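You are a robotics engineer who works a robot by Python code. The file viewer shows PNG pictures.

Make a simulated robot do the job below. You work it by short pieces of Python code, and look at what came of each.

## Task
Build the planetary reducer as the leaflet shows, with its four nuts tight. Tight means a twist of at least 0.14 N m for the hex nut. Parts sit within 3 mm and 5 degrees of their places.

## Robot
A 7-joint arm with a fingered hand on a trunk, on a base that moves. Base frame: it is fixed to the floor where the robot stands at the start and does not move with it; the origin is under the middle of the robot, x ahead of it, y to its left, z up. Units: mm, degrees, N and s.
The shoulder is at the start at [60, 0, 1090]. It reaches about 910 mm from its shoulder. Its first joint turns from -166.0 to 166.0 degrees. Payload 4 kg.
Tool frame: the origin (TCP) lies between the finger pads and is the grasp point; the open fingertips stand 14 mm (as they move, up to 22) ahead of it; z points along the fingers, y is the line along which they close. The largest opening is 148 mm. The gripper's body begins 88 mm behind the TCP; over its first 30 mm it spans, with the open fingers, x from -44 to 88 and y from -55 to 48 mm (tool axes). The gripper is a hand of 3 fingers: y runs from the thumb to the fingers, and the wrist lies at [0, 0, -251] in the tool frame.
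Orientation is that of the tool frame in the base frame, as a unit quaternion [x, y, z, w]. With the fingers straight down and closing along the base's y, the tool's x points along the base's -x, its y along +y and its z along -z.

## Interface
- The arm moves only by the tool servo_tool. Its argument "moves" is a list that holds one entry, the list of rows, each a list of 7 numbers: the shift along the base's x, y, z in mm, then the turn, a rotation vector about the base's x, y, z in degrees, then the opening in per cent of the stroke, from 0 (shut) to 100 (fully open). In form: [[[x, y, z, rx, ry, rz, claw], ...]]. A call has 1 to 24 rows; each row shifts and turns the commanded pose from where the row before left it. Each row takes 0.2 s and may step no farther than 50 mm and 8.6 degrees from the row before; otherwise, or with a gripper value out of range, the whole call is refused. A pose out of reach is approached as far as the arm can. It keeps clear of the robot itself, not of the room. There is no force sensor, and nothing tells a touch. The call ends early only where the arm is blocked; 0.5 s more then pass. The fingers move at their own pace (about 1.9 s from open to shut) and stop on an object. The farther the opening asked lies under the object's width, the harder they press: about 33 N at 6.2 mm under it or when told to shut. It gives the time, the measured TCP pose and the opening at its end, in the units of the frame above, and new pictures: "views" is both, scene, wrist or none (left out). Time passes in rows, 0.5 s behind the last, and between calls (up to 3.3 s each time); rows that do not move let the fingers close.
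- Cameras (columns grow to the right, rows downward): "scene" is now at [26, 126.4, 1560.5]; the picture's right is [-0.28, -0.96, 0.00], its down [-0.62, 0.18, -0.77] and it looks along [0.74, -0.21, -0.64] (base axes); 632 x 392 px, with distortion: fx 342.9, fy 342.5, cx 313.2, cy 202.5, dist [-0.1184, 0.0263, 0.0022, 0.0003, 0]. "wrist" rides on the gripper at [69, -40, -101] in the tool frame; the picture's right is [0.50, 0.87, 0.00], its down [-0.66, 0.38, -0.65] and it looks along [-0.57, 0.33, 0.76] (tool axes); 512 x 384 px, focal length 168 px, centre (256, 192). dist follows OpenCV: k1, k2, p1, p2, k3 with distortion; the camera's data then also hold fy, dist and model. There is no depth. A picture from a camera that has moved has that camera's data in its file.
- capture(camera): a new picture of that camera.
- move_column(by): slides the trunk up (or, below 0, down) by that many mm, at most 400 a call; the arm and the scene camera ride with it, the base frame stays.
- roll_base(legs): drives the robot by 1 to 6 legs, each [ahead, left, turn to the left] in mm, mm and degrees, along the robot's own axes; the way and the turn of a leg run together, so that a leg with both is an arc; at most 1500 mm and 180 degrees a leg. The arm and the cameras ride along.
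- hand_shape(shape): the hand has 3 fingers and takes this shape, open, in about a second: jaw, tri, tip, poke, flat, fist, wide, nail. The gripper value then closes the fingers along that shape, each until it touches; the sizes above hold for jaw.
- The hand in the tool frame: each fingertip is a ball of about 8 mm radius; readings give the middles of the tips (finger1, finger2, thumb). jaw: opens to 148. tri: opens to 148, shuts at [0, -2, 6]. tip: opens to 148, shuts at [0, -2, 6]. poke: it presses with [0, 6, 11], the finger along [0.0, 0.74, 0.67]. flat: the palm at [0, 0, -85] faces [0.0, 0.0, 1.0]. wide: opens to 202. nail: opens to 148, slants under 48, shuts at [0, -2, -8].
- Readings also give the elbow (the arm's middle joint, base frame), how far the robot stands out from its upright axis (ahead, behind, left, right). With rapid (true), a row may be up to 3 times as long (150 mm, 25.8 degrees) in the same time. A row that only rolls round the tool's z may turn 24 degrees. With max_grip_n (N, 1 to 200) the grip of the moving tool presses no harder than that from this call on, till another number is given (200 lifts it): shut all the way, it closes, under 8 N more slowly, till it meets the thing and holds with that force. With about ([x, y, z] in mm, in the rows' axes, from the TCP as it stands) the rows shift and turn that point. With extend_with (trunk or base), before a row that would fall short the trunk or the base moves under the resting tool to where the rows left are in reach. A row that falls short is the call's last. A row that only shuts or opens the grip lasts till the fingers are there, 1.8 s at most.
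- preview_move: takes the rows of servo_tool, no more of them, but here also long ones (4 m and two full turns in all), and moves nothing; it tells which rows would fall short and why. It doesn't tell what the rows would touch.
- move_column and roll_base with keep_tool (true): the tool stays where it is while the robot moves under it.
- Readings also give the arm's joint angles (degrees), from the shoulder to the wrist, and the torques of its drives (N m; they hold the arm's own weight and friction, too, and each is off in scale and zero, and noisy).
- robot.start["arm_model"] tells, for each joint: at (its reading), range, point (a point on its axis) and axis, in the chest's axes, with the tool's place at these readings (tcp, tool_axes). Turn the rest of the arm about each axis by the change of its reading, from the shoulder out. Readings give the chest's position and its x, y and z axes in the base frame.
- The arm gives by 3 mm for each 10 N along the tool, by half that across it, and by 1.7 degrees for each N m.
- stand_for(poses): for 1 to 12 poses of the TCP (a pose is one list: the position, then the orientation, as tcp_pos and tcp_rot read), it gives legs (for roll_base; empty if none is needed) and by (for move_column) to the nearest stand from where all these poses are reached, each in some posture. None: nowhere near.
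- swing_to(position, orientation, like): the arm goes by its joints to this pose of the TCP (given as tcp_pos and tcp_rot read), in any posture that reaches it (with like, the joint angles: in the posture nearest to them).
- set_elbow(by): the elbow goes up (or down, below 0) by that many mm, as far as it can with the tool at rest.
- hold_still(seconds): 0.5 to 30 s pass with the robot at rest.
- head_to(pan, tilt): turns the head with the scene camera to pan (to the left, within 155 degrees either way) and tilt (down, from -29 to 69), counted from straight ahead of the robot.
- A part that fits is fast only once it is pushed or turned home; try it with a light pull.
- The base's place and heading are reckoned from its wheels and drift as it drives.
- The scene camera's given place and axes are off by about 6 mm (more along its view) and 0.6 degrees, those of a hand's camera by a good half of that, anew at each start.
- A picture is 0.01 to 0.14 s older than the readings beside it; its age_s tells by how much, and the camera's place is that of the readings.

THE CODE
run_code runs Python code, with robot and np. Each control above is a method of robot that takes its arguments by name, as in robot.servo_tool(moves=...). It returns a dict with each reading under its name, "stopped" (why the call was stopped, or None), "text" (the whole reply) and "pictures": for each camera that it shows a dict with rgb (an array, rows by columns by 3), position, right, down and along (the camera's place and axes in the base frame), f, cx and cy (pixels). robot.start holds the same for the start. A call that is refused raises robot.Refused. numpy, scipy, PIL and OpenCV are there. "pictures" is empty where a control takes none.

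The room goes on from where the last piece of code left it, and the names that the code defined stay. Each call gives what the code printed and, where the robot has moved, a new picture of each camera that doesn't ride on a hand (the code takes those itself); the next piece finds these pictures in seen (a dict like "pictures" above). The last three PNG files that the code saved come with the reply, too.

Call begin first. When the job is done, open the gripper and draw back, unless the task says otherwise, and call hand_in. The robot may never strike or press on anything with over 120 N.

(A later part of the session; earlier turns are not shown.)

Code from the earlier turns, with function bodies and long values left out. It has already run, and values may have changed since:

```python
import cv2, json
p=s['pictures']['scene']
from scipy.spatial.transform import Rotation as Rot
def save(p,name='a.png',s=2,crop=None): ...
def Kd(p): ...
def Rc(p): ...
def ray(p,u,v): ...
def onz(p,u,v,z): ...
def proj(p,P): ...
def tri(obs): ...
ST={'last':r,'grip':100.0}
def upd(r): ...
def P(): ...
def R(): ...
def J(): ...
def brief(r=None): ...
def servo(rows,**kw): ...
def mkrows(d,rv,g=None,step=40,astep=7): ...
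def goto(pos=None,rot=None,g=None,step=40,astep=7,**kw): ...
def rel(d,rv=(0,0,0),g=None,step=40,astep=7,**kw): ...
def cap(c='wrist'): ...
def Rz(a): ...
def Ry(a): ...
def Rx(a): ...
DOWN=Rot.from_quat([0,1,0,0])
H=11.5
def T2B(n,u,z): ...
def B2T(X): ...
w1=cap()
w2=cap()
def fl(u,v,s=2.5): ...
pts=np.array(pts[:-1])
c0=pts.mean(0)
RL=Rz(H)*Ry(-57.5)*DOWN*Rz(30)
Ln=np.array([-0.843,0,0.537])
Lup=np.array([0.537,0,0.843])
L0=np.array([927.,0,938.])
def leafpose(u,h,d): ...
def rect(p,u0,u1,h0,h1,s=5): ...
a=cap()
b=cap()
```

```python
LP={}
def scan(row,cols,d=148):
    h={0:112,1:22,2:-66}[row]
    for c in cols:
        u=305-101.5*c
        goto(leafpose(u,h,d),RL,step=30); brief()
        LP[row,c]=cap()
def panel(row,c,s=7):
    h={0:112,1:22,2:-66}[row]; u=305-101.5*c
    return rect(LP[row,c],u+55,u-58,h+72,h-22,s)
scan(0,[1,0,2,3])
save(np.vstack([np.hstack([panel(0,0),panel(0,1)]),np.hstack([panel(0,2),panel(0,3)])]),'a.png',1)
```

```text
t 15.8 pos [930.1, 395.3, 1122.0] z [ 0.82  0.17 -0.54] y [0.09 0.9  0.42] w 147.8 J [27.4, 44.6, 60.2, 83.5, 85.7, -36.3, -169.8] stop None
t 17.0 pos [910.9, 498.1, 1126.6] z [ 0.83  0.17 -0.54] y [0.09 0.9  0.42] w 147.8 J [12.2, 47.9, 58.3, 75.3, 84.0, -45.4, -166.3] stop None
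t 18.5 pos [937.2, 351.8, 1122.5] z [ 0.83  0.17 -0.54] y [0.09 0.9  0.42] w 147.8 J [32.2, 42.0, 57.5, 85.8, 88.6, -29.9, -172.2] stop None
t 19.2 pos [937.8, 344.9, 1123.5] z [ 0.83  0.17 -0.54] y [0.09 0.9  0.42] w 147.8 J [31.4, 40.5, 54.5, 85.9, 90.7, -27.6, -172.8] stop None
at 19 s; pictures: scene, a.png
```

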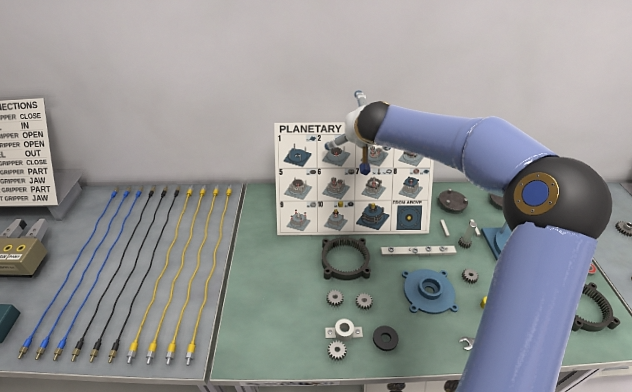

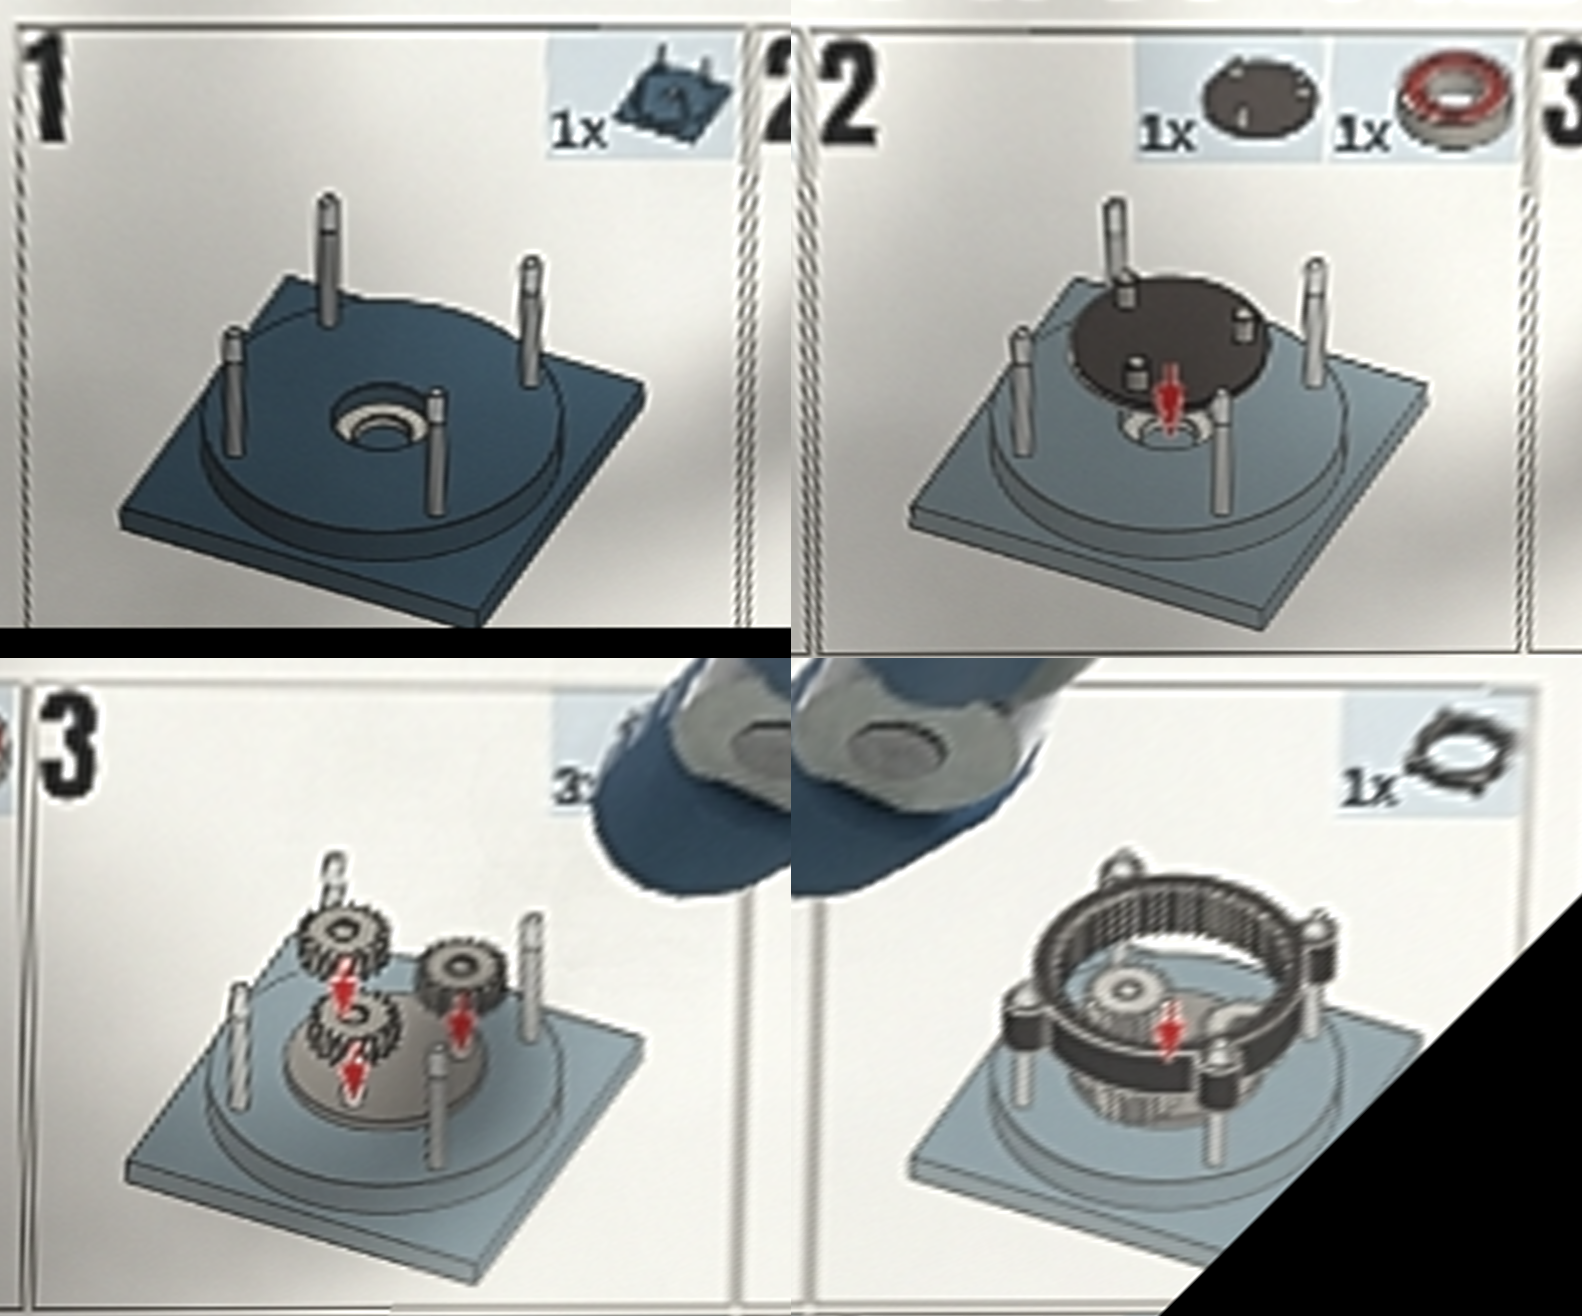

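```python
print(ST['last']['text'])
AM=robot.start['arm_model']
A_at=np.array(AM['at']);A_pt=np.array(AM['point']);A_ax=np.array(AM['axis']);A_ax/=np.linalg.norm(A_ax,axis=1)[:,None];A_rg=np.array(AM['range'])
A_tcp=np.array(AM['tcp']);A_R=Rot.from_matrix(np.array(AM['tool_axes']).T).as_matrix()
def fk(q,chest=None,full=False):
    Rm=np.eye(3);t=np.zeros(3);pts=[];axs=[]
    for i in range(7):
        pts.append(Rm@A_pt[i]+t);axs.append(Rm@A_ax[i])
        Ri=Rot.from_rotvec(A_ax[i]*np.radians(q[i]-A_at[i])).as_matrix()
        t=t+Rm@(A_pt[i]-Ri@A_pt[i]);Rm=Rm@Ri
    if chest is None: chest=(np.array(ST['last']['chest position']),np.array(ST['last']['chest axes']).T)
    cp,cR=chest
    X=cp+cR@(Rm@A_tcp+t);RR=cR@Rm@A_R
    if full: return X,RR,cp+np.array(pts)@cR.T,np.array(axs)@cR.T
    return X,RR
print(fk(J()),P(),R().as_matrix())
def ik(X,Rt,q0,chest=None,it=100,qn=None):
    q=np.array(q0,float);Rt=Rt.as_matrix() if not isinstance(Rt,np.ndarray) else Rt
    for k in range(it):
        x,RR,pts,axs=fk(q,chest,True)
        e=np.r_[X-x,200*Rot.from_matrix(Rt@RR.T).as_rotvec()]
        Jm=np.vstack([np.cross(axs,x-pts).T,200*axs.T])
        Ji=Jm.T@np.linalg.inv(Jm@Jm.T+25*np.eye(6))
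        dq=Ji@e
        if qn is not None and k<it-15: dq=dq+(np.eye(7)-Ji@Jm)@np.radians(np.array(qn)-q)*0.2
        m=np.abs(dq).max()
        if m>0.3: dq*=0.3/m
        q=np.clip(q+np.degrees(dq),A_rg[:,0],A_rg[:,1])
        if qn is None and np.linalg.norm(e)<0.05: break
    return q,np.linalg.norm(e)
goto(leafpose(200,112,260),RL); brief()
q,e=ik(leafpose(180,112,260),RL,[30,20,30,100,-80,20,0]);print(q,e)
for u in(305,0):
  for h in (112,-66):
    print(ik(leafpose(u,h,148),RL,q))
```

```text
clock: 19.2
tcp_pos: [937.8, 344.9, 1123.5]
tcp_rot: [0.141, 0.865, 0.172, 0.45]
gripper_width: 147.8
shape: jaw
fingertips: [[71.0, 41.3, 6.8], [-71.8, 41.6, 6.7], [0.4, -82.2, 6.9]]
joint angles: [31.4, 40.5, 54.5, 85.9, 90.7, -27.6, -172.8]
joint torques: [-0.66, -14.18, 5.13, -5.75, -0.35, 0.39, 0.03]
elbow: [470.1, 122.2, 1333.7]
out of reach, approached as far as the arm can: row 1 (row 1: joint 7 at its end (1 is at the shoulder); short by 16.0 mm and 0.0 degrees)
joints allow a turn about the tool's z of: [360.0, 0.0]
trunk travel left (down, up): [-525.0, 65.0]
robot x, y, heading: [182.7, 167.0, 11.3]
stands out: [837.0, 339.0, 329.0, 286.0]
chest position: [182.2, 165.7, 1090.1]
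chest axes: [[0.9821, 0.1883, -0.0002], [-0.1883, 0.9821, 0.0], [0.0002, 0.0001, 1.0]]
head pan, tilt: [-0.1, 42.1]
(array([ 938.62,  346.19, 1122.96]), array([[-0.55,  0.09,  0.83],
       [ 0.4 ,  0.9 ,  0.17],
       [-0.73,  0.42, -0.53]])) [ 937.8  344.9 1123.5] [[-0.56  0.09  0.83]
 [ 0.4   0.9   0.17]
 [-0.73  0.42 -0.54]]
t 20.5 pos [838.1, 375.9, 1185.6] z [ 0.83  0.17 -0.53] y [0.09 0.9  0.42] w 147.8 J [39.0, 22.2, 63.0, 100.5, 100.9, -28.6, -168.8] stop None
[ 26.25  14.83  40.78 101.16 -62.19  18.17  -0.38] 0.0316548955695589
(array([  0.6 ,  39.09,  33.9 ,  76.26, -80.86,  33.08,  14.11]), np.float64(0.005676857876906088))
(array([  -0.69,   39.1 ,   30.26,  107.39, -126.14,   38.37,   69.15]), np.float64(0.00045337090693276004))
(array([ 45.88,  42.81,  53.64,  81.  , -61.27,  18.2 , -29.53]), np.float64(0.01053468079087136))
(array([ -0.59,  34.75, -20.87, 111.74, -42.99, -31.53, -20.69]), np.float64(0.000886265045020801))
at 20 s; pictures: scene
```

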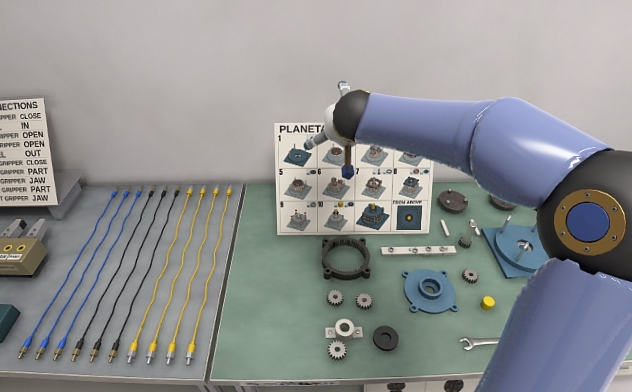

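```python
def servo(rows,**kw):
    out=None
    for i in range(0,len(rows),24):
        out=upd(robot.servo_tool(moves=[[[float(x) for x in q] for q in rows[i:i+24]]],**kw))
        ST['grip']=float(rows[min(i+23,len(rows)-1)][6])
        ST['short']='out of reach' in out['text']
        if ST['short']: print([l for l in out['text'].split('\n') if 'reach' in l]); break
        if out['stopped']: print('STOPPED',out['stopped']); break
    return out
def swing(pos,rot,like=None):
    kw={} if like is None else {'like':[float(x) for x in like]}
    return upd(robot.swing_to(position=[float(x) for x in pos],orientation=[float(x) for x in rot.as_quat()],**kw))
goto(leafpose(200,130,320),RL); brief()
swing(leafpose(200,130,320),RL,[39,15,63,110,-79,28,11]); brief()
goto(leafpose(102,112,200),RL); brief()
scan(0,[2,3]); scan(1,[3,2,1,0])
save(np.hstack([panel(0,2),panel(0,3)]),'a.png',1)
save(np.vstack([np.hstack([panel(1,0),panel(1,1)]),np.hstack([panel(1,2),panel(1,3)])]),'b.png',1)
```

```text
t 22.1 pos [800.5, 366.7, 1231.7] z [ 0.83  0.16 -0.54] y [0.1  0.9  0.42] w 147.8 J [56.2, 38.9, 100.1, 101.9, 90.6, -54.4, -172.6] stop None
t 25.2 pos [797.8, 366.8, 1232.1] z [ 0.82  0.17 -0.54] y [0.09 0.9  0.42] w 147.8 J [48.8, 8.9, 66.8, 102.3, -50.7, 24.3, -9.5] stop None
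t 27.1 pos [911.9, 287.6, 1154.4] z [ 0.83  0.17 -0.54] y [0.09 0.9  0.42] w 147.8 J [40.0, 30.2, 52.2, 92.5, -72.8, 19.1, -5.0] stop None
t 28.1 pos [951.7, 297.1, 1123.7] z [ 0.83  0.17 -0.54] y [0.09 0.9  0.42] w 147.8 J [32.9, 37.7, 47.1, 85.0, -77.3, 19.7, -3.6] stop None
t 29.3 pos [969.1, 200.8, 1126.4] z [ 0.83  0.16 -0.53] y [0.09 0.9  0.42] w 147.8 J [47.4, 43.6, 57.1, 81.8, -67.9, 20.1, -24.3] stop None
t 30.6 pos [919.5, 188.1, 1047.6] z [ 0.82  0.17 -0.55] y [0.1  0.9  0.42] w 147.8 J [51.3, 41.0, 51.6, 99.2, -115.8, 11.3, 25.8] stop None
t 31.9 pos [900.8, 287.2, 1050.0] z [ 0.83  0.17 -0.54] y [0.09 0.9  0.42] w 147.8 J [44.4, 42.4, 58.6, 103.0, -119.6, 25.6, 33.6] stop None
t 33.1 pos [885.1, 389.2, 1050.6] z [ 0.83  0.17 -0.54] y [0.09 0.9  0.42] w 147.8 J [30.6, 43.7, 58.4, 100.5, -116.0, 36.4, 36.1] stop None
t 34.3 pos [861.6, 485.8, 1045.9] z [ 0.82  0.17 -0.54] y [0.09 0.9  0.42] w 147.8 J [16.7, 47.6, 58.0, 95.1, -113.7, 46.5, 37.3] stop None
at 34 s; pictures: scene, a.png, b.png
```

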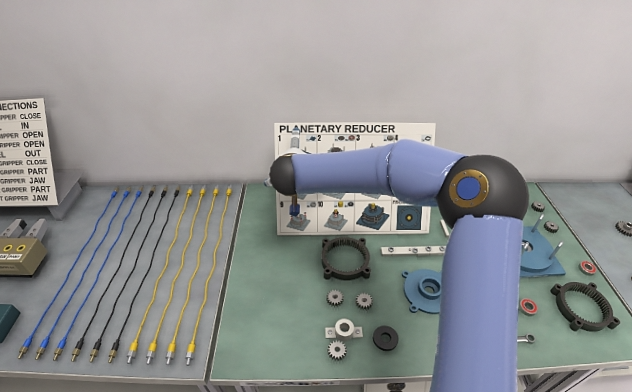

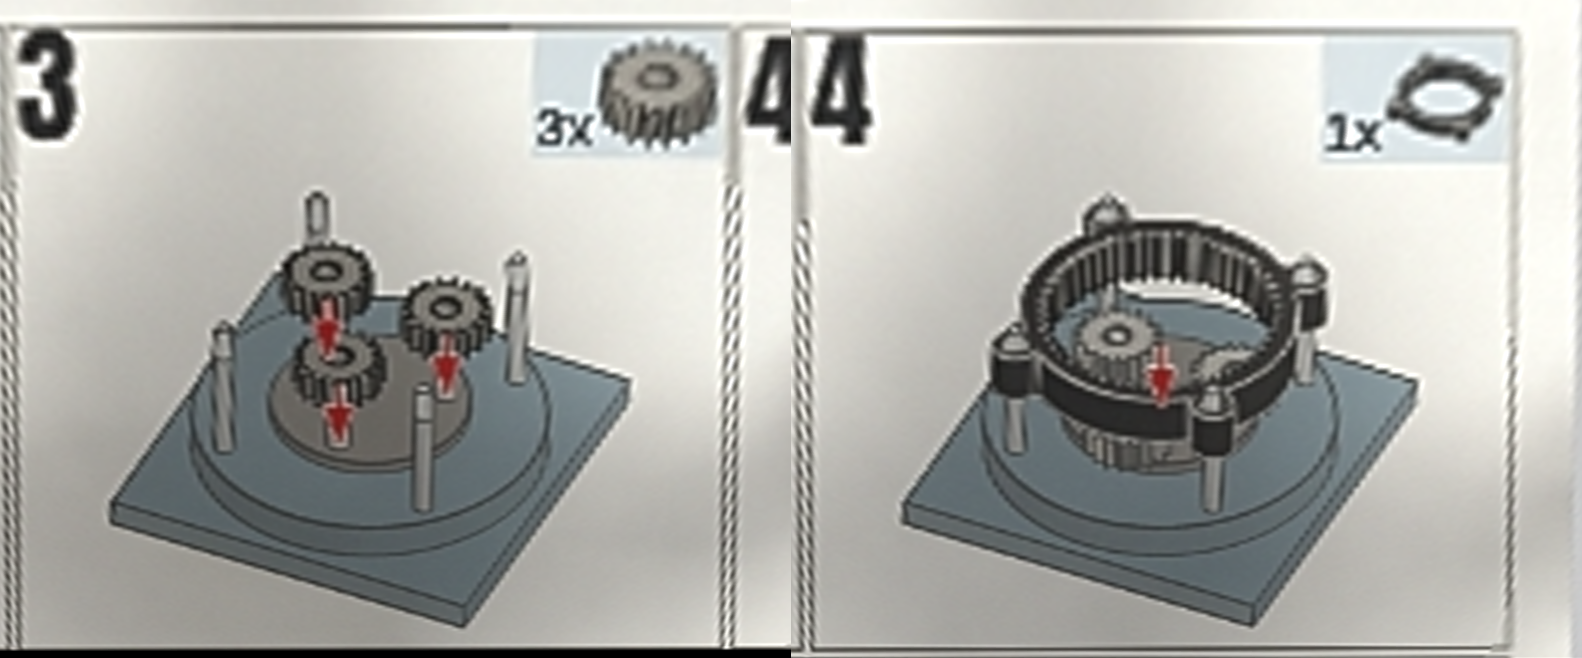

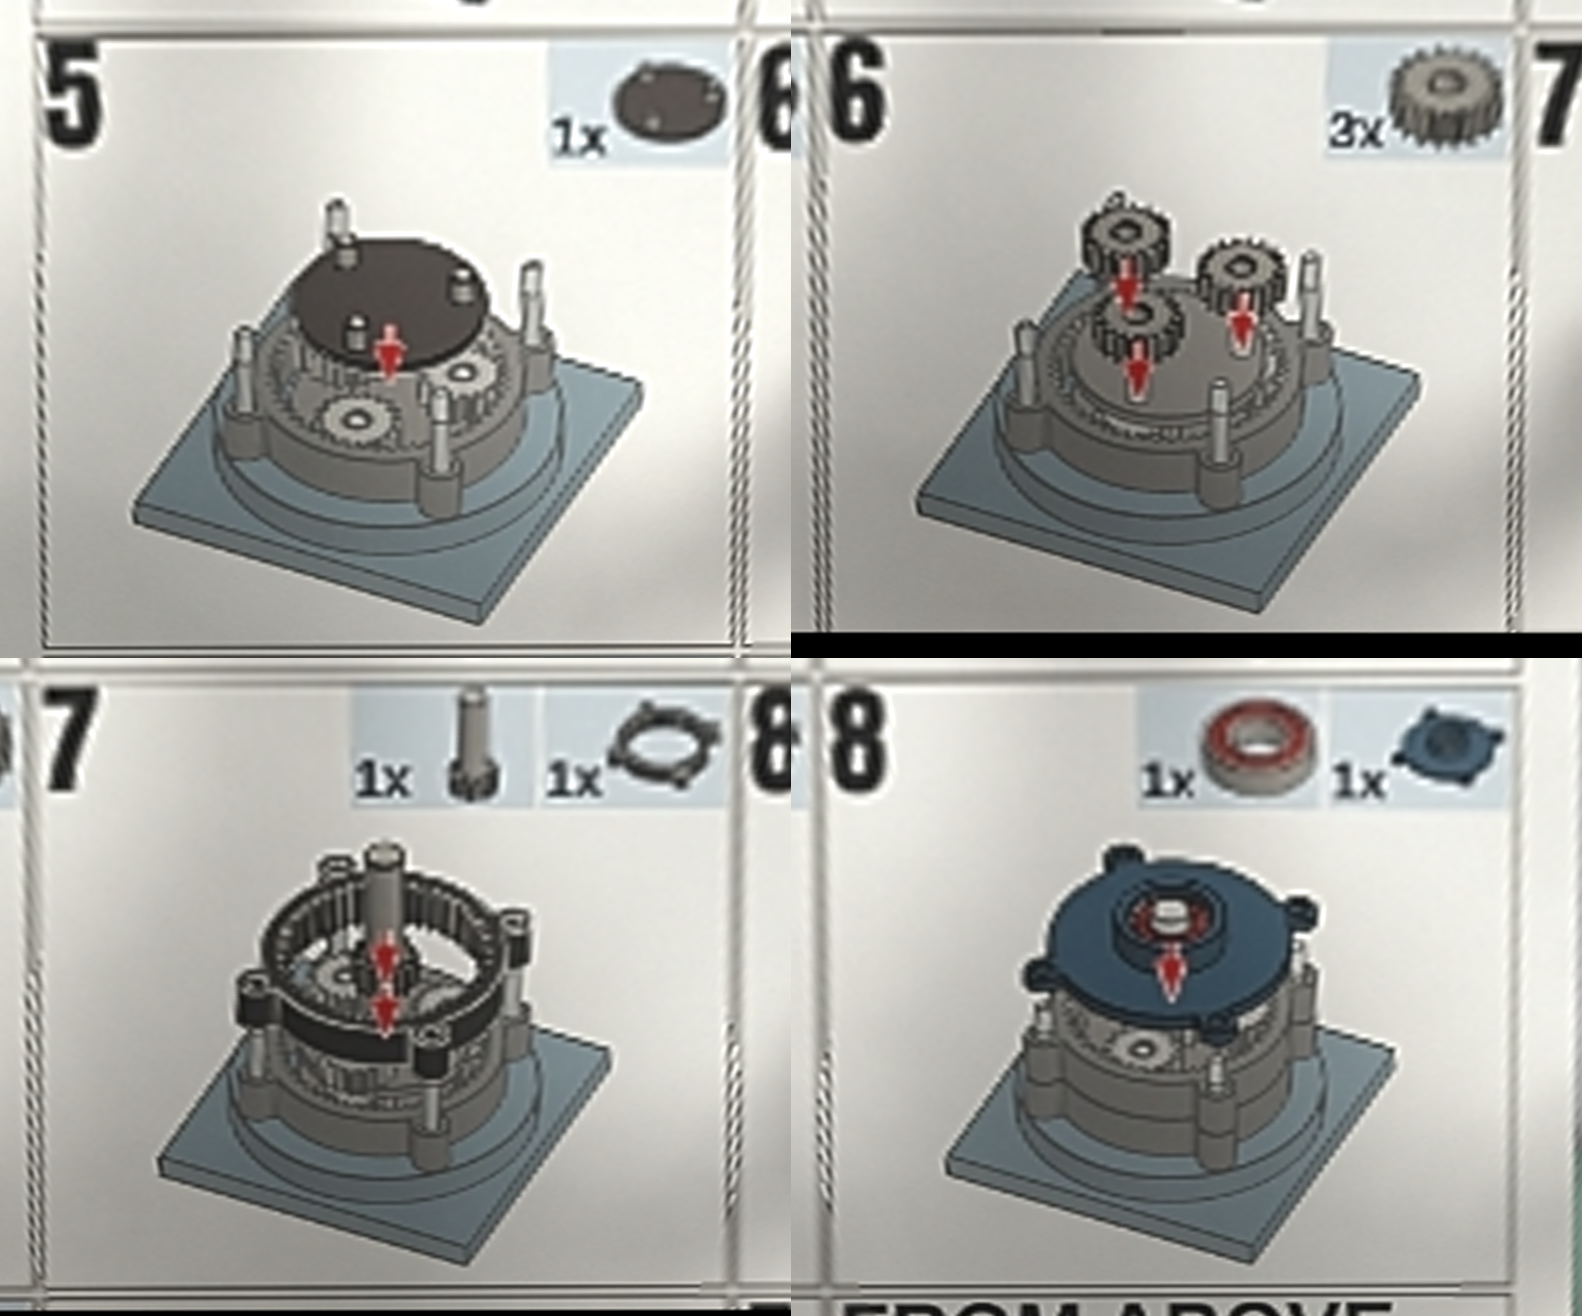

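```python
scan(2,[0,1,2,3],d=152)
save(np.vstack([np.hstack([panel(2,0),panel(2,1)]),np.hstack([panel(2,2),panel(2,3)])]),'b.png',1)
```

```text
t 35.3 pos [815.1, 474.2, 976.7] z [ 0.83  0.17 -0.53] y [0.09 0.9  0.42] w 147.8 J [17.9, 50.8, 56.8, 108.0, -128.5, 52.8, 54.3] stop None
t 36.6 pos [830.1, 377.8, 978.1] z [ 0.83  0.17 -0.54] y [0.09 0.9  0.42] w 147.8 J [33.2, 47.1, 57.9, 115.4, -136.1, 44.4, 56.4] stop None
t 37.8 pos [851.5, 277.9, 974.6] z [ 0.83  0.17 -0.54] y [0.09 0.9  0.42] w 147.8 J [48.0, 47.0, 57.8, 116.7, -146.0, 34.1, 56.6] stop None
t 39.6 pos [874.1, 180.9, 979.9] z [ 0.83  0.17 -0.54] y [0.09 0.9  0.42] w 147.8 J [60.3, 49.2, 58.5, 112.2, -150.6, 22.5, 51.6] stop None
at 40 s; pictures: scene, b.png
```

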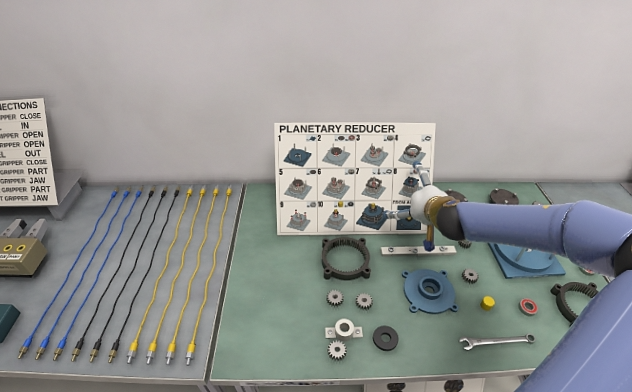

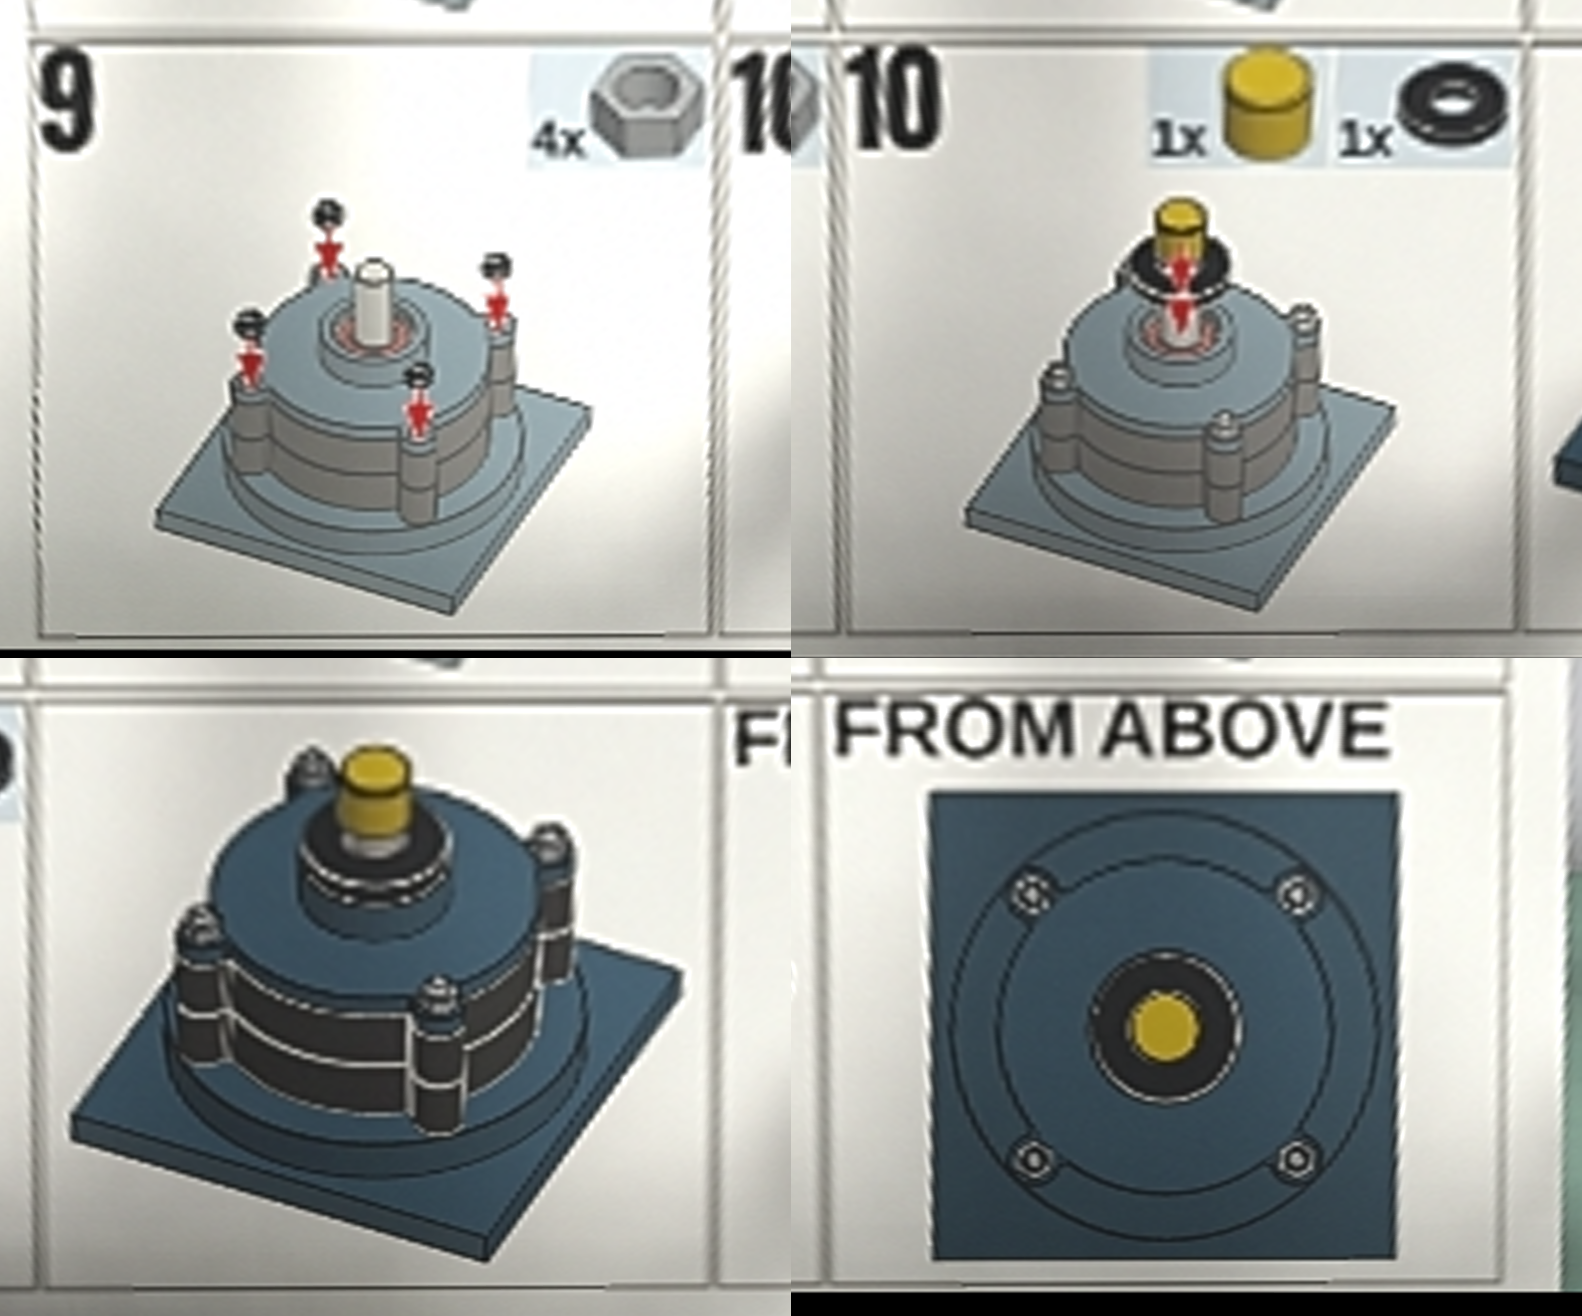

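```python
goto(T2B(700,0,1150),RL); brief()
RD=Rz(H)*DOWN
q,e=ik(T2B(640,0,1100),RD*Rz(30),[0,10,0,110,0,60,-30],qn=[0,10,0,110,0,60,-30]);print(q,e)
swing(T2B(640,0,1100),RD*Rz(30),q); brief()
log=[]
for k in range(8):
    d=[0,0,0] if k in(0,1) else ([10,0,0] if k%2==0 else [-10,0,0])
    rel(d); r=ST['last']; x,RR=fk(J())
    print(d,r['tcp_pos'],r['tcp_rot'],r['joint angles'],r['chest position'],(x-r['chest position']).round(2),r['elbow'])
```

```text
t 41.5 pos [686.0, 134.6, 1148.5] z [ 0.83  0.17 -0.54] y [0.09 0.9  0.42] w 147.8 J [150.1, 22.3, 130.9, 135.3, -138.0, -7.8, 54.7] stop None
[ 12.58   6.11  -6.2  102.61   0.69  71.29 -79.6 ] 1.7907887406099782e-13
t 45.7 pos [626.9, 128.0, 1099.2] z [-0.  0. -1.] y [ 0.32  0.95 -0.  ] w 147.8 J [15.4, 6.3, -3.0, 102.6, 0.3, 71.3, -79.1] stop None
[0, 0, 0] [626.8, 127.9, 1099.2] [0.162, 0.987, 0.0, -0.002] [15.4, 6.3, -3.0, 102.6, 0.3, 71.3, -79.1] [182.2, 166.5, 1091.2] [445.82 -38.56   9.97] [315.0, 169.0, 1420.0]
[0, 0, 0] [626.8, 127.9, 1099.2] [0.162, 0.987, 0.0, -0.002] [15.4, 6.3, -3.0, 102.6, 0.3, 71.3, -79.1] [182.2, 166.5, 1091.2] [445.82 -38.56   9.97] [315.0, 169.0, 1420.0]
[10, 0, 0] [638.6, 128.6, 1100.0] [0.162, 0.987, 0.0, -0.003] [15.3, 8.1, -2.8, 100.4, 0.4, 71.9, -78.8] [182.2, 166.5, 1091.2] [456.01 -37.29   9.7 ] [327.9, 168.3, 1417.4]
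[-10, 0, 0] [629.0, 128.3, 1099.8] [0.162, 0.987, 0.0, -0.001] [15.4, 6.3, -2.9, 102.7, 0.3, 71.2, -79.0] [182.3, 166.5, 1091.2] [445.78 -37.88   9.33] [314.6, 168.7, 1422.1]
[10, 0, 0] [637.9, 128.2, 1099.6] [0.162, 0.987, 0.0, -0.003] [15.4, 7.9, -2.9, 100.6, 0.4, 71.7, -79.0] [182.5, 166.5, 1091.2] [455.57 -38.65   9.9 ] [321.7, 167.8, 1416.7]
[-10, 0, 0] [626.1, 126.8, 1098.1] [0.162, 0.987, 0.0, -0.002] [15.5, 6.1, -3.0, 103.0, 0.3, 71.1, -79.1] [182.4, 166.5, 1091.2] [444.34 -39.07   9.03] [314.2, 171.0, 1419.3]
[10, 0, 0] [636.5, 127.2, 1097.6] [0.162, 0.987, 0.0, -0.003] [15.5, 8.0, -3.0, 100.7, 0.4, 71.5, -79.1] [182.0, 166.5, 1091.2] [455.72 -40.07   8.84] [324.6, 167.9, 1417.6]
[-10, 0, 0] [627.5, 126.2, 1098.3] [0.162, 0.987, 0.0, -0.002] [15.5, 6.3, -3.0, 102.8, 0.3, 71.0, -79.2] [182.5, 166.5, 1091.2] [445.92 -39.27   8.69] [311.9, 168.8, 1420.8]
at 50 s; pictures: scene
```

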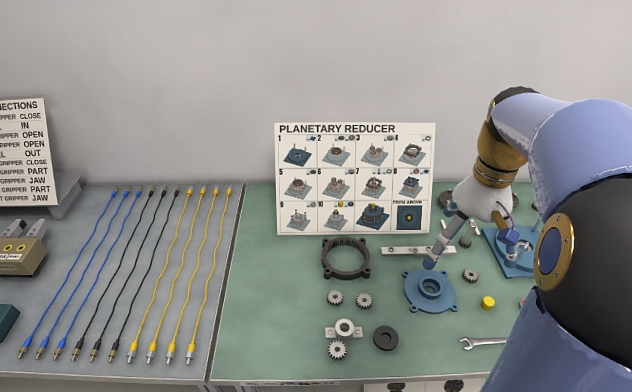

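```python
parts0={'ringA':(495,745,855),'pl1':(480,848,858),'pl2':(560,829,858),'pl3':(503,970,858),'pl4':(829,678,858),'pl5':(986,469,858),'pl6':(1020,506,858),'seal':(629,893,852),'cover':(730,742,860),'cap':(877,720,865),'brg1':(979,699,855),'brg2':(1111,570,855),'ringB':(1107,655,860),'sun':(808,608,852),'carA':(767,518,865),'carB':(897,477,865),'base':(955,570,875),'nut1':(616,683,858),'nut4':(752,638,858),'span':(915,805,848),'pillow':(510,910,870)}
for k,(u,v,z) in parts0.items(): print(k,B2T(onz(p,u/3,v/3,z)).round(0))
print(B2T(list(ST['last']['robot x, y, heading'][:2])+[0]))
# look back at the robot from the side
q,e=ik(T2B(420,-380,1130),Rz(H+60)*DOWN,J(),qn=J());print(q,e)
print(robot.preview_move(moves=[[list(T2B(420,-380,1130)-P())+list((Rz(H+60)*DOWN*R().inv()).as_rotvec(degrees=True))+[100]]])['text'])
```

```text
ringA [811. 194. 855.]
pl1 [692. 226. 858.]
pl2 [681. 158. 858.]
pl3 [564. 229. 858.]
pl4 [ 747. -121.  858.]
pl5 [1008. -446.  858.]
pl6 [ 917. -442.  858.]
seal [595. 121. 852.]
cover [709.  -6. 860.]
cap [ 668. -137.  865.]
brg1 [ 656. -240.  855.]
brg2 [ 765. -470.  855.]
ringB [ 647. -382.  860.]
sun [ 864. -145.  852.]
carA [1025. -159.  865.]
carB [1034. -333.  865.]
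base [ 823. -302.  875.]
nut1 [838.  69. 858.]
nut4 [839. -74. 858.]
span [ 574. -129.  848.]
pillow [607. 212. 870.]
[212.35 127.32   0.  ]
[ 108.78   54.31   87.27   62.86  -56.48  103.33 -172.  ] 77.88303257602043
would fall short: row 1 (row 1: joint 6, 7 at its end (1 is at the shoulder); short by 37.0 mm and 7.0 degrees; another posture of the arm reaches the last pose; with extend_with the robot looks for a place from which the rows are in reach)
fingertips at the last pose, as now bent (base frame): [[426.0, -342.0, 1125.0], [470.0, -207.0, 1126.0], [565.0, -313.0, 1126.0]]
at 50 s; pictures: scene
```

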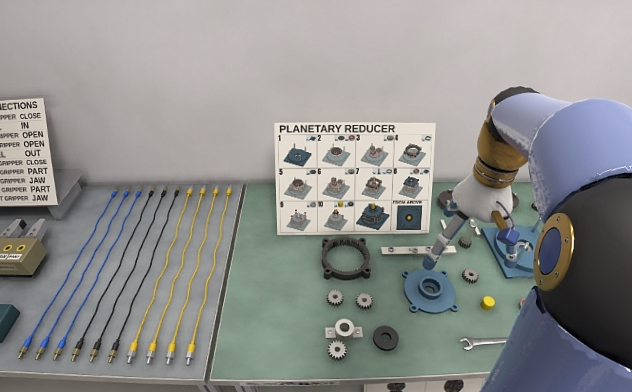

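```python
def RY(yaw): return Rz(H+yaw)*DOWN*Rz(30)   # camera looks along table direction 'yaw'
q,e=ik(T2B(480,-380,1100),RY(120),[60,20,0,90,0,70,100],qn=[60,20,0,90,0,70,100]);print(q,e)
swing(T2B(480,-380,1100),RY(120),q); brief(); print(ST['last']['stands out'])
a=cap(); 
goto(T2B(400,-380,1100),RY(120)); brief(); print(ST['last']['stands out'])
b=cap()
save(a['rgb'][::-1,::-1],'a.png',2.5);save(b['rgb'][::-1,::-1],'b.png',2.5)
```

```text
[ 64.69  34.74  -4.24  61.15   2.45  84.17 110.95] 3.10047578246919e-13
t 53.2 pos [546.1, -276.5, 1099.9] z [ 0. -0. -1.] y [-0.98 -0.2  -0.  ] w 147.8 J [63.2, 34.8, -6.7, 60.9, 3.8, 84.3, 110.3] stop None
[366.0, 339.0, 329.0, 598.0]
t 54.3 pos [469.1, -293.2, 1098.9] z [ 0. -0. -1.] y [-0.98 -0.2  -0.  ] w 147.8 J [69.4, 29.6, -8.9, 70.0, 4.5, 80.5, 101.3] stop None
[287.0, 339.0, 329.0, 599.0]
at 54 s; pictures: scene, a.png, b.png
```

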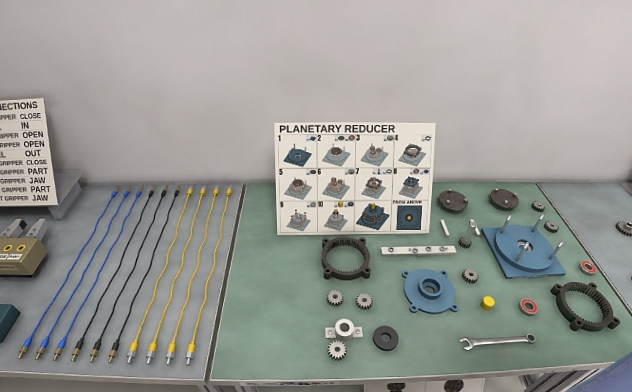

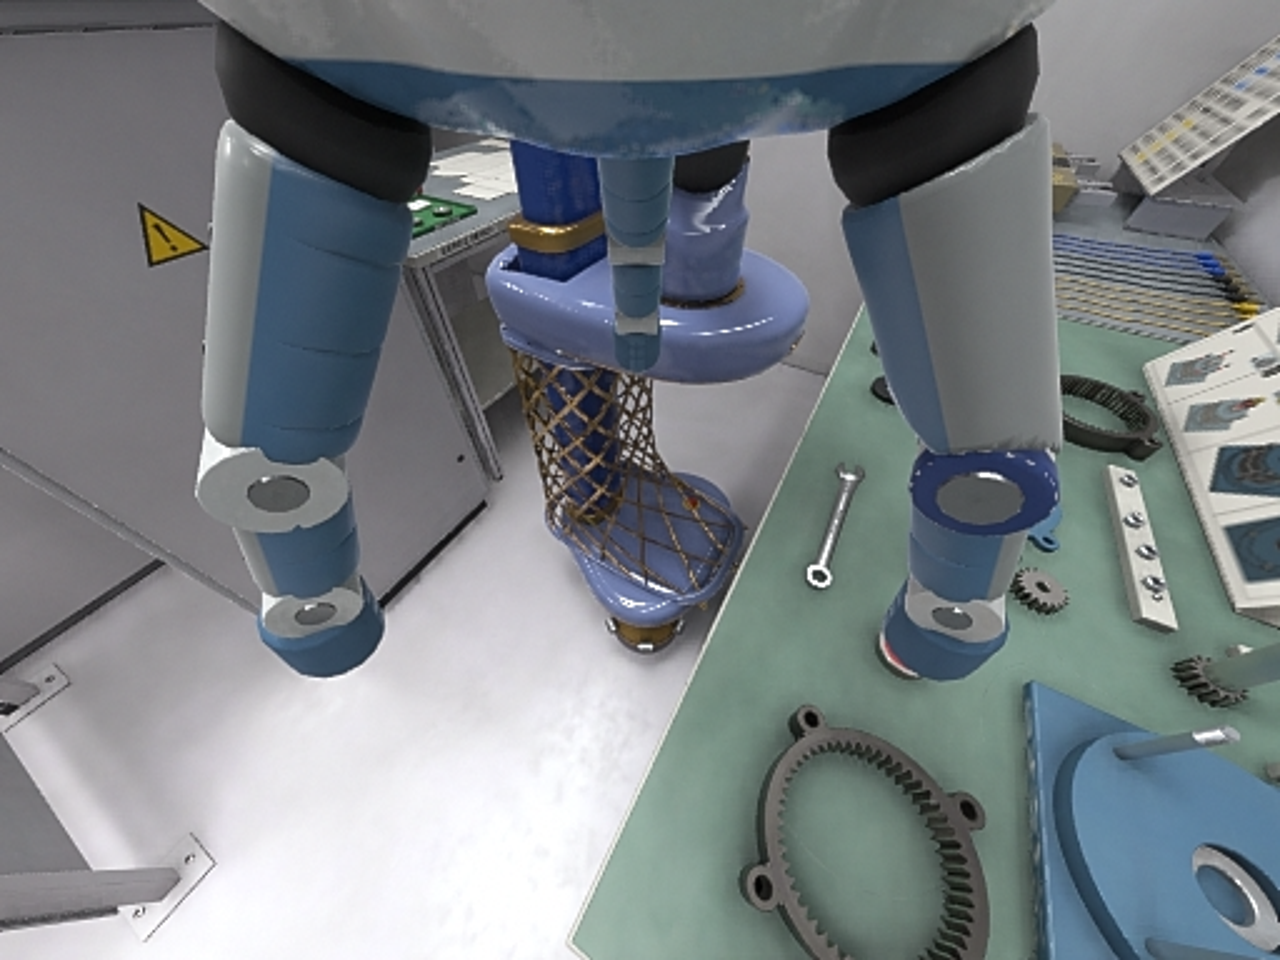

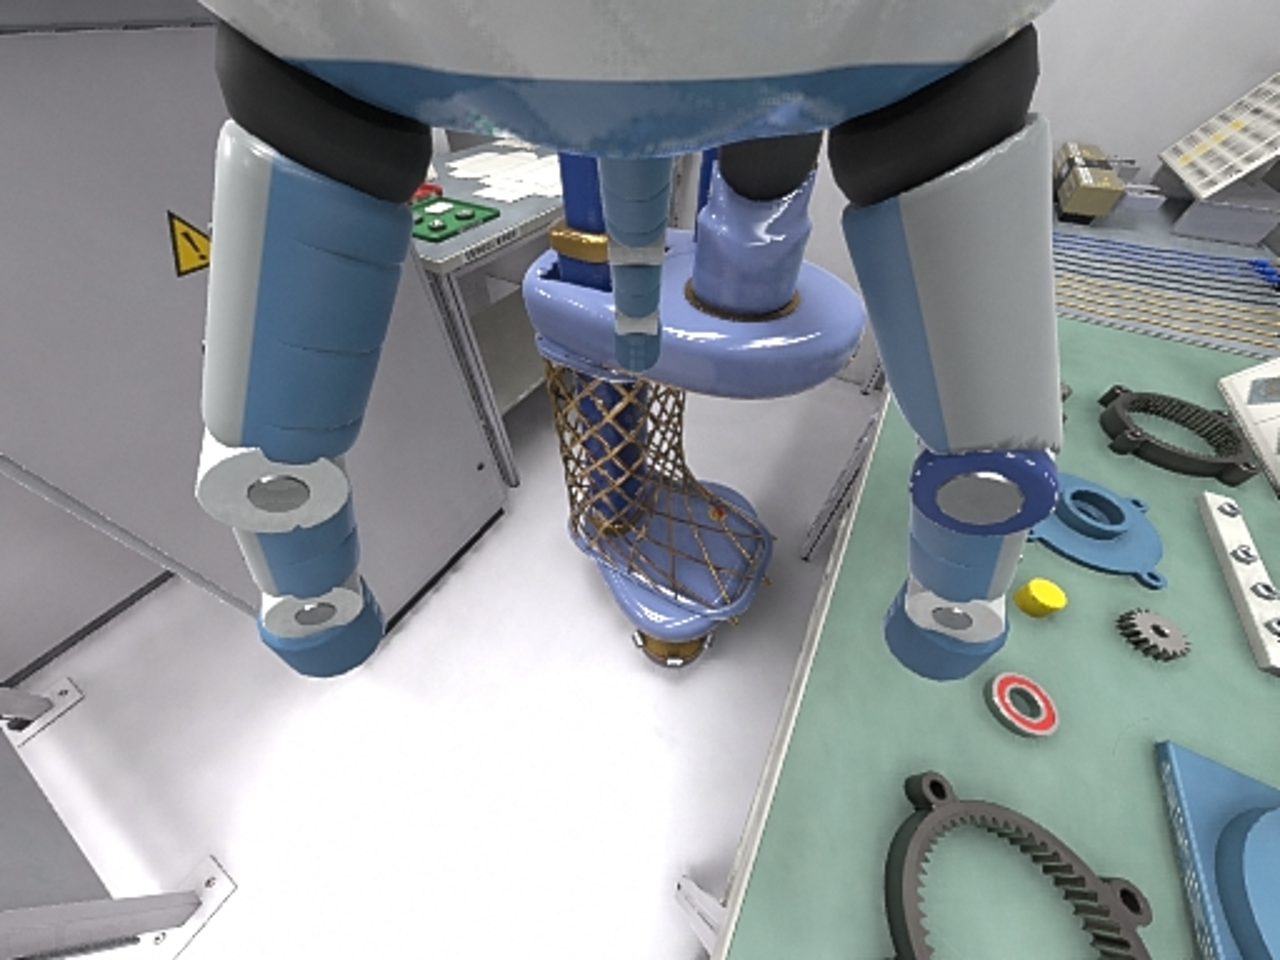

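```python
rc=B2T(ST['last']['chest position']);print(rc)
for n,x,y in [('front',(810,302),(865,322)),('bottom',(705,382),(760,398)),('jewel',(691,503),(718,512)),('wheel',(646,646),(674,661)),('basefront',(745,530),(772,548)),('ringear',(808,720),(931,791)),('plate',(1033,683),(1160,742)),('gear',(1043,585),(1160,630))]:
    X,e=tri([(a,*fl(*x)),(b,*fl(*y))]);print(n,B2T(X),B2T(X)-rc,np.round(e,1).tolist())
for n,uu in((1025,-159),(1034,-333),(1008,-446)):
    print(robot.stand_for(poses=[list(T2B(n,uu,865))+list(RY(0).as_quat())])['text'])
```

```text
[ 211.82  126.71 1091.4 ]
front [439.18 183.8  901.61] [ 227.36   57.08 -189.79] [[0.7, -1.4], [-0.8, 1.5]]
bottom [355.39  23.19 839.51] [ 143.57 -103.53 -251.89] [[-0.0, 0.1], [0.1, -0.1]]
jewel [284.01 258.29 247.29] [  72.19  131.57 -844.11] [[-0.1, 0.3], [0.1, -0.3]]
wheel [ 348.95 -119.33  121.  ] [ 137.14 -246.04 -970.4 ] [[-0.0, 0.0], [0.0, -0.0]]
basefront [453.1  198.49 297.69] [ 241.28   71.78 -793.71] [[0.7, -1.0], [-0.8, 1.0]]
ringear [ 589.66 -335.63  867.97] [ 377.85 -462.34 -223.43] [[-0.0, -0.0], [0.0, 0.0]]
plate [ 745.07 -209.48  838.34] [ 533.26 -336.2  -253.06] [[-0.0, 0.1], [0.1, -0.1]]
gear [ 742.37 -124.75  859.31] [ 530.55 -251.47 -232.09] [[-0.1, 0.2], [0.2, -0.2]]
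legs: [[300.0, -150.0, 0.0]]
by: -200.0
legs: [[300.0, -225.0, 0.0]]
by: -200.0
legs: [[300.0, -225.0, 0.0]]
by: -200.0
at 54 s; pictures: scene
```

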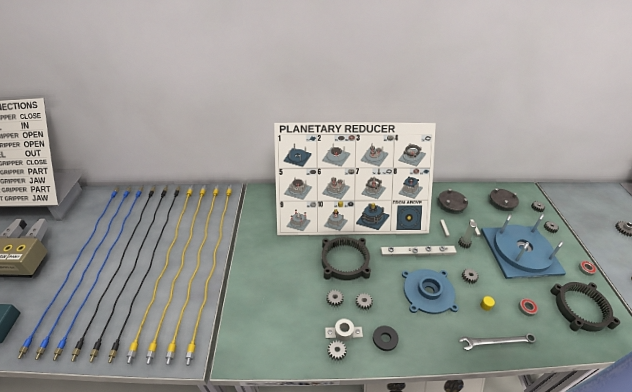

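```python
upd(robot.move_column(by=65)); print(ST['last']['chest position'],ST['last']['trunk travel left (down, up)']); brief()
Rs=Rz(H+100)*Ry(-25)*DOWN*Rz(30)
for X in (T2B(380,-250,900),T2B(280,-250,900)):
    print(ik(X,Rs,J()))
print(robot.preview_move(moves=[[list(T2B(370,-270,920)-P())+list((Rs*R().inv()).as_rotvec(degrees=True))+[100]]])['text'])
```

```text
[181.5, 165.0, 1152.7] [-590.0, 0.0]
t 55.6 pos [469.8, -293.3, 1162.8] z [-0. -0. -1.] y [-0.98 -0.2   0.  ] w 147.8 J [69.9, 29.6, -8.1, 69.7, 3.9, 80.9, 101.7] stop None
(array([ 68.01,  46.52,  -8.81,  95.87,   8.96,  63.38, 118.02]), np.float64(0.012812273044650798))
(array([ 76.5 ,  45.06, -12.73,  99.93,   6.33,  60.84, 107.5 ]), np.float64(0.00011373674565124889))
every row is in reach
fingertips at the last pose, as now bent (base frame): [[362.0, -249.0, 898.0], [388.0, -119.0, 950.0], [494.0, -197.0, 898.0]]
at 56 s; pictures: scene
```

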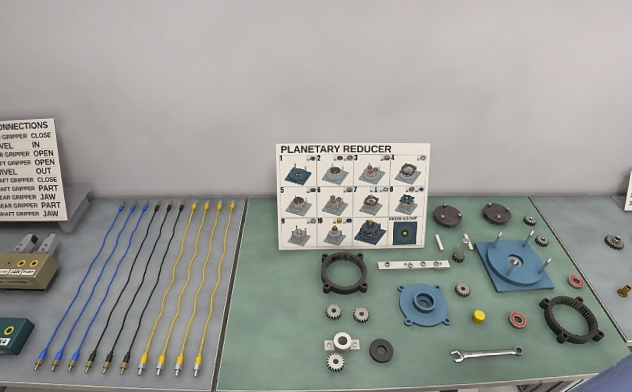

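```python
goto(T2B(380,-270,930),Rs); brief(); print(ST['last']['chest position'])
a=cap()
goto(T2B(360,-270,830),Rs); brief(); print(ST['last']['chest position'])
b=cap()
save(a['rgb'][::-1,::-1],'a.png',2.5);save(b['rgb'][::-1,::-1],'b.png',2.5)
print(B2T(a['position']),B2T(b['position']))
```

```text
t 57.7 pos [426.4, -188.7, 928.7] z [-0.15  0.4  -0.91] y [-0.97  0.1   0.21] w 147.8 J [67.8, 46.0, -10.6, 90.6, 9.5, 69.5, 117.2] stop None
[181.8, 165.9, 1154.7]
t 58.7 pos [406.7, -190.6, 831.1] z [-0.16  0.39 -0.91] y [-0.97  0.11  0.22] w 147.8 J [70.1, 57.6, -9.9, 89.4, 10.4, 59.3, 114.7] stop None
[181.9, 166.2, 1155.0]
[ 400.07 -381.52  985.5 ] [ 380.05 -380.61  885.9 ]
at 59 s; pictures: scene, a.png, b.png
```

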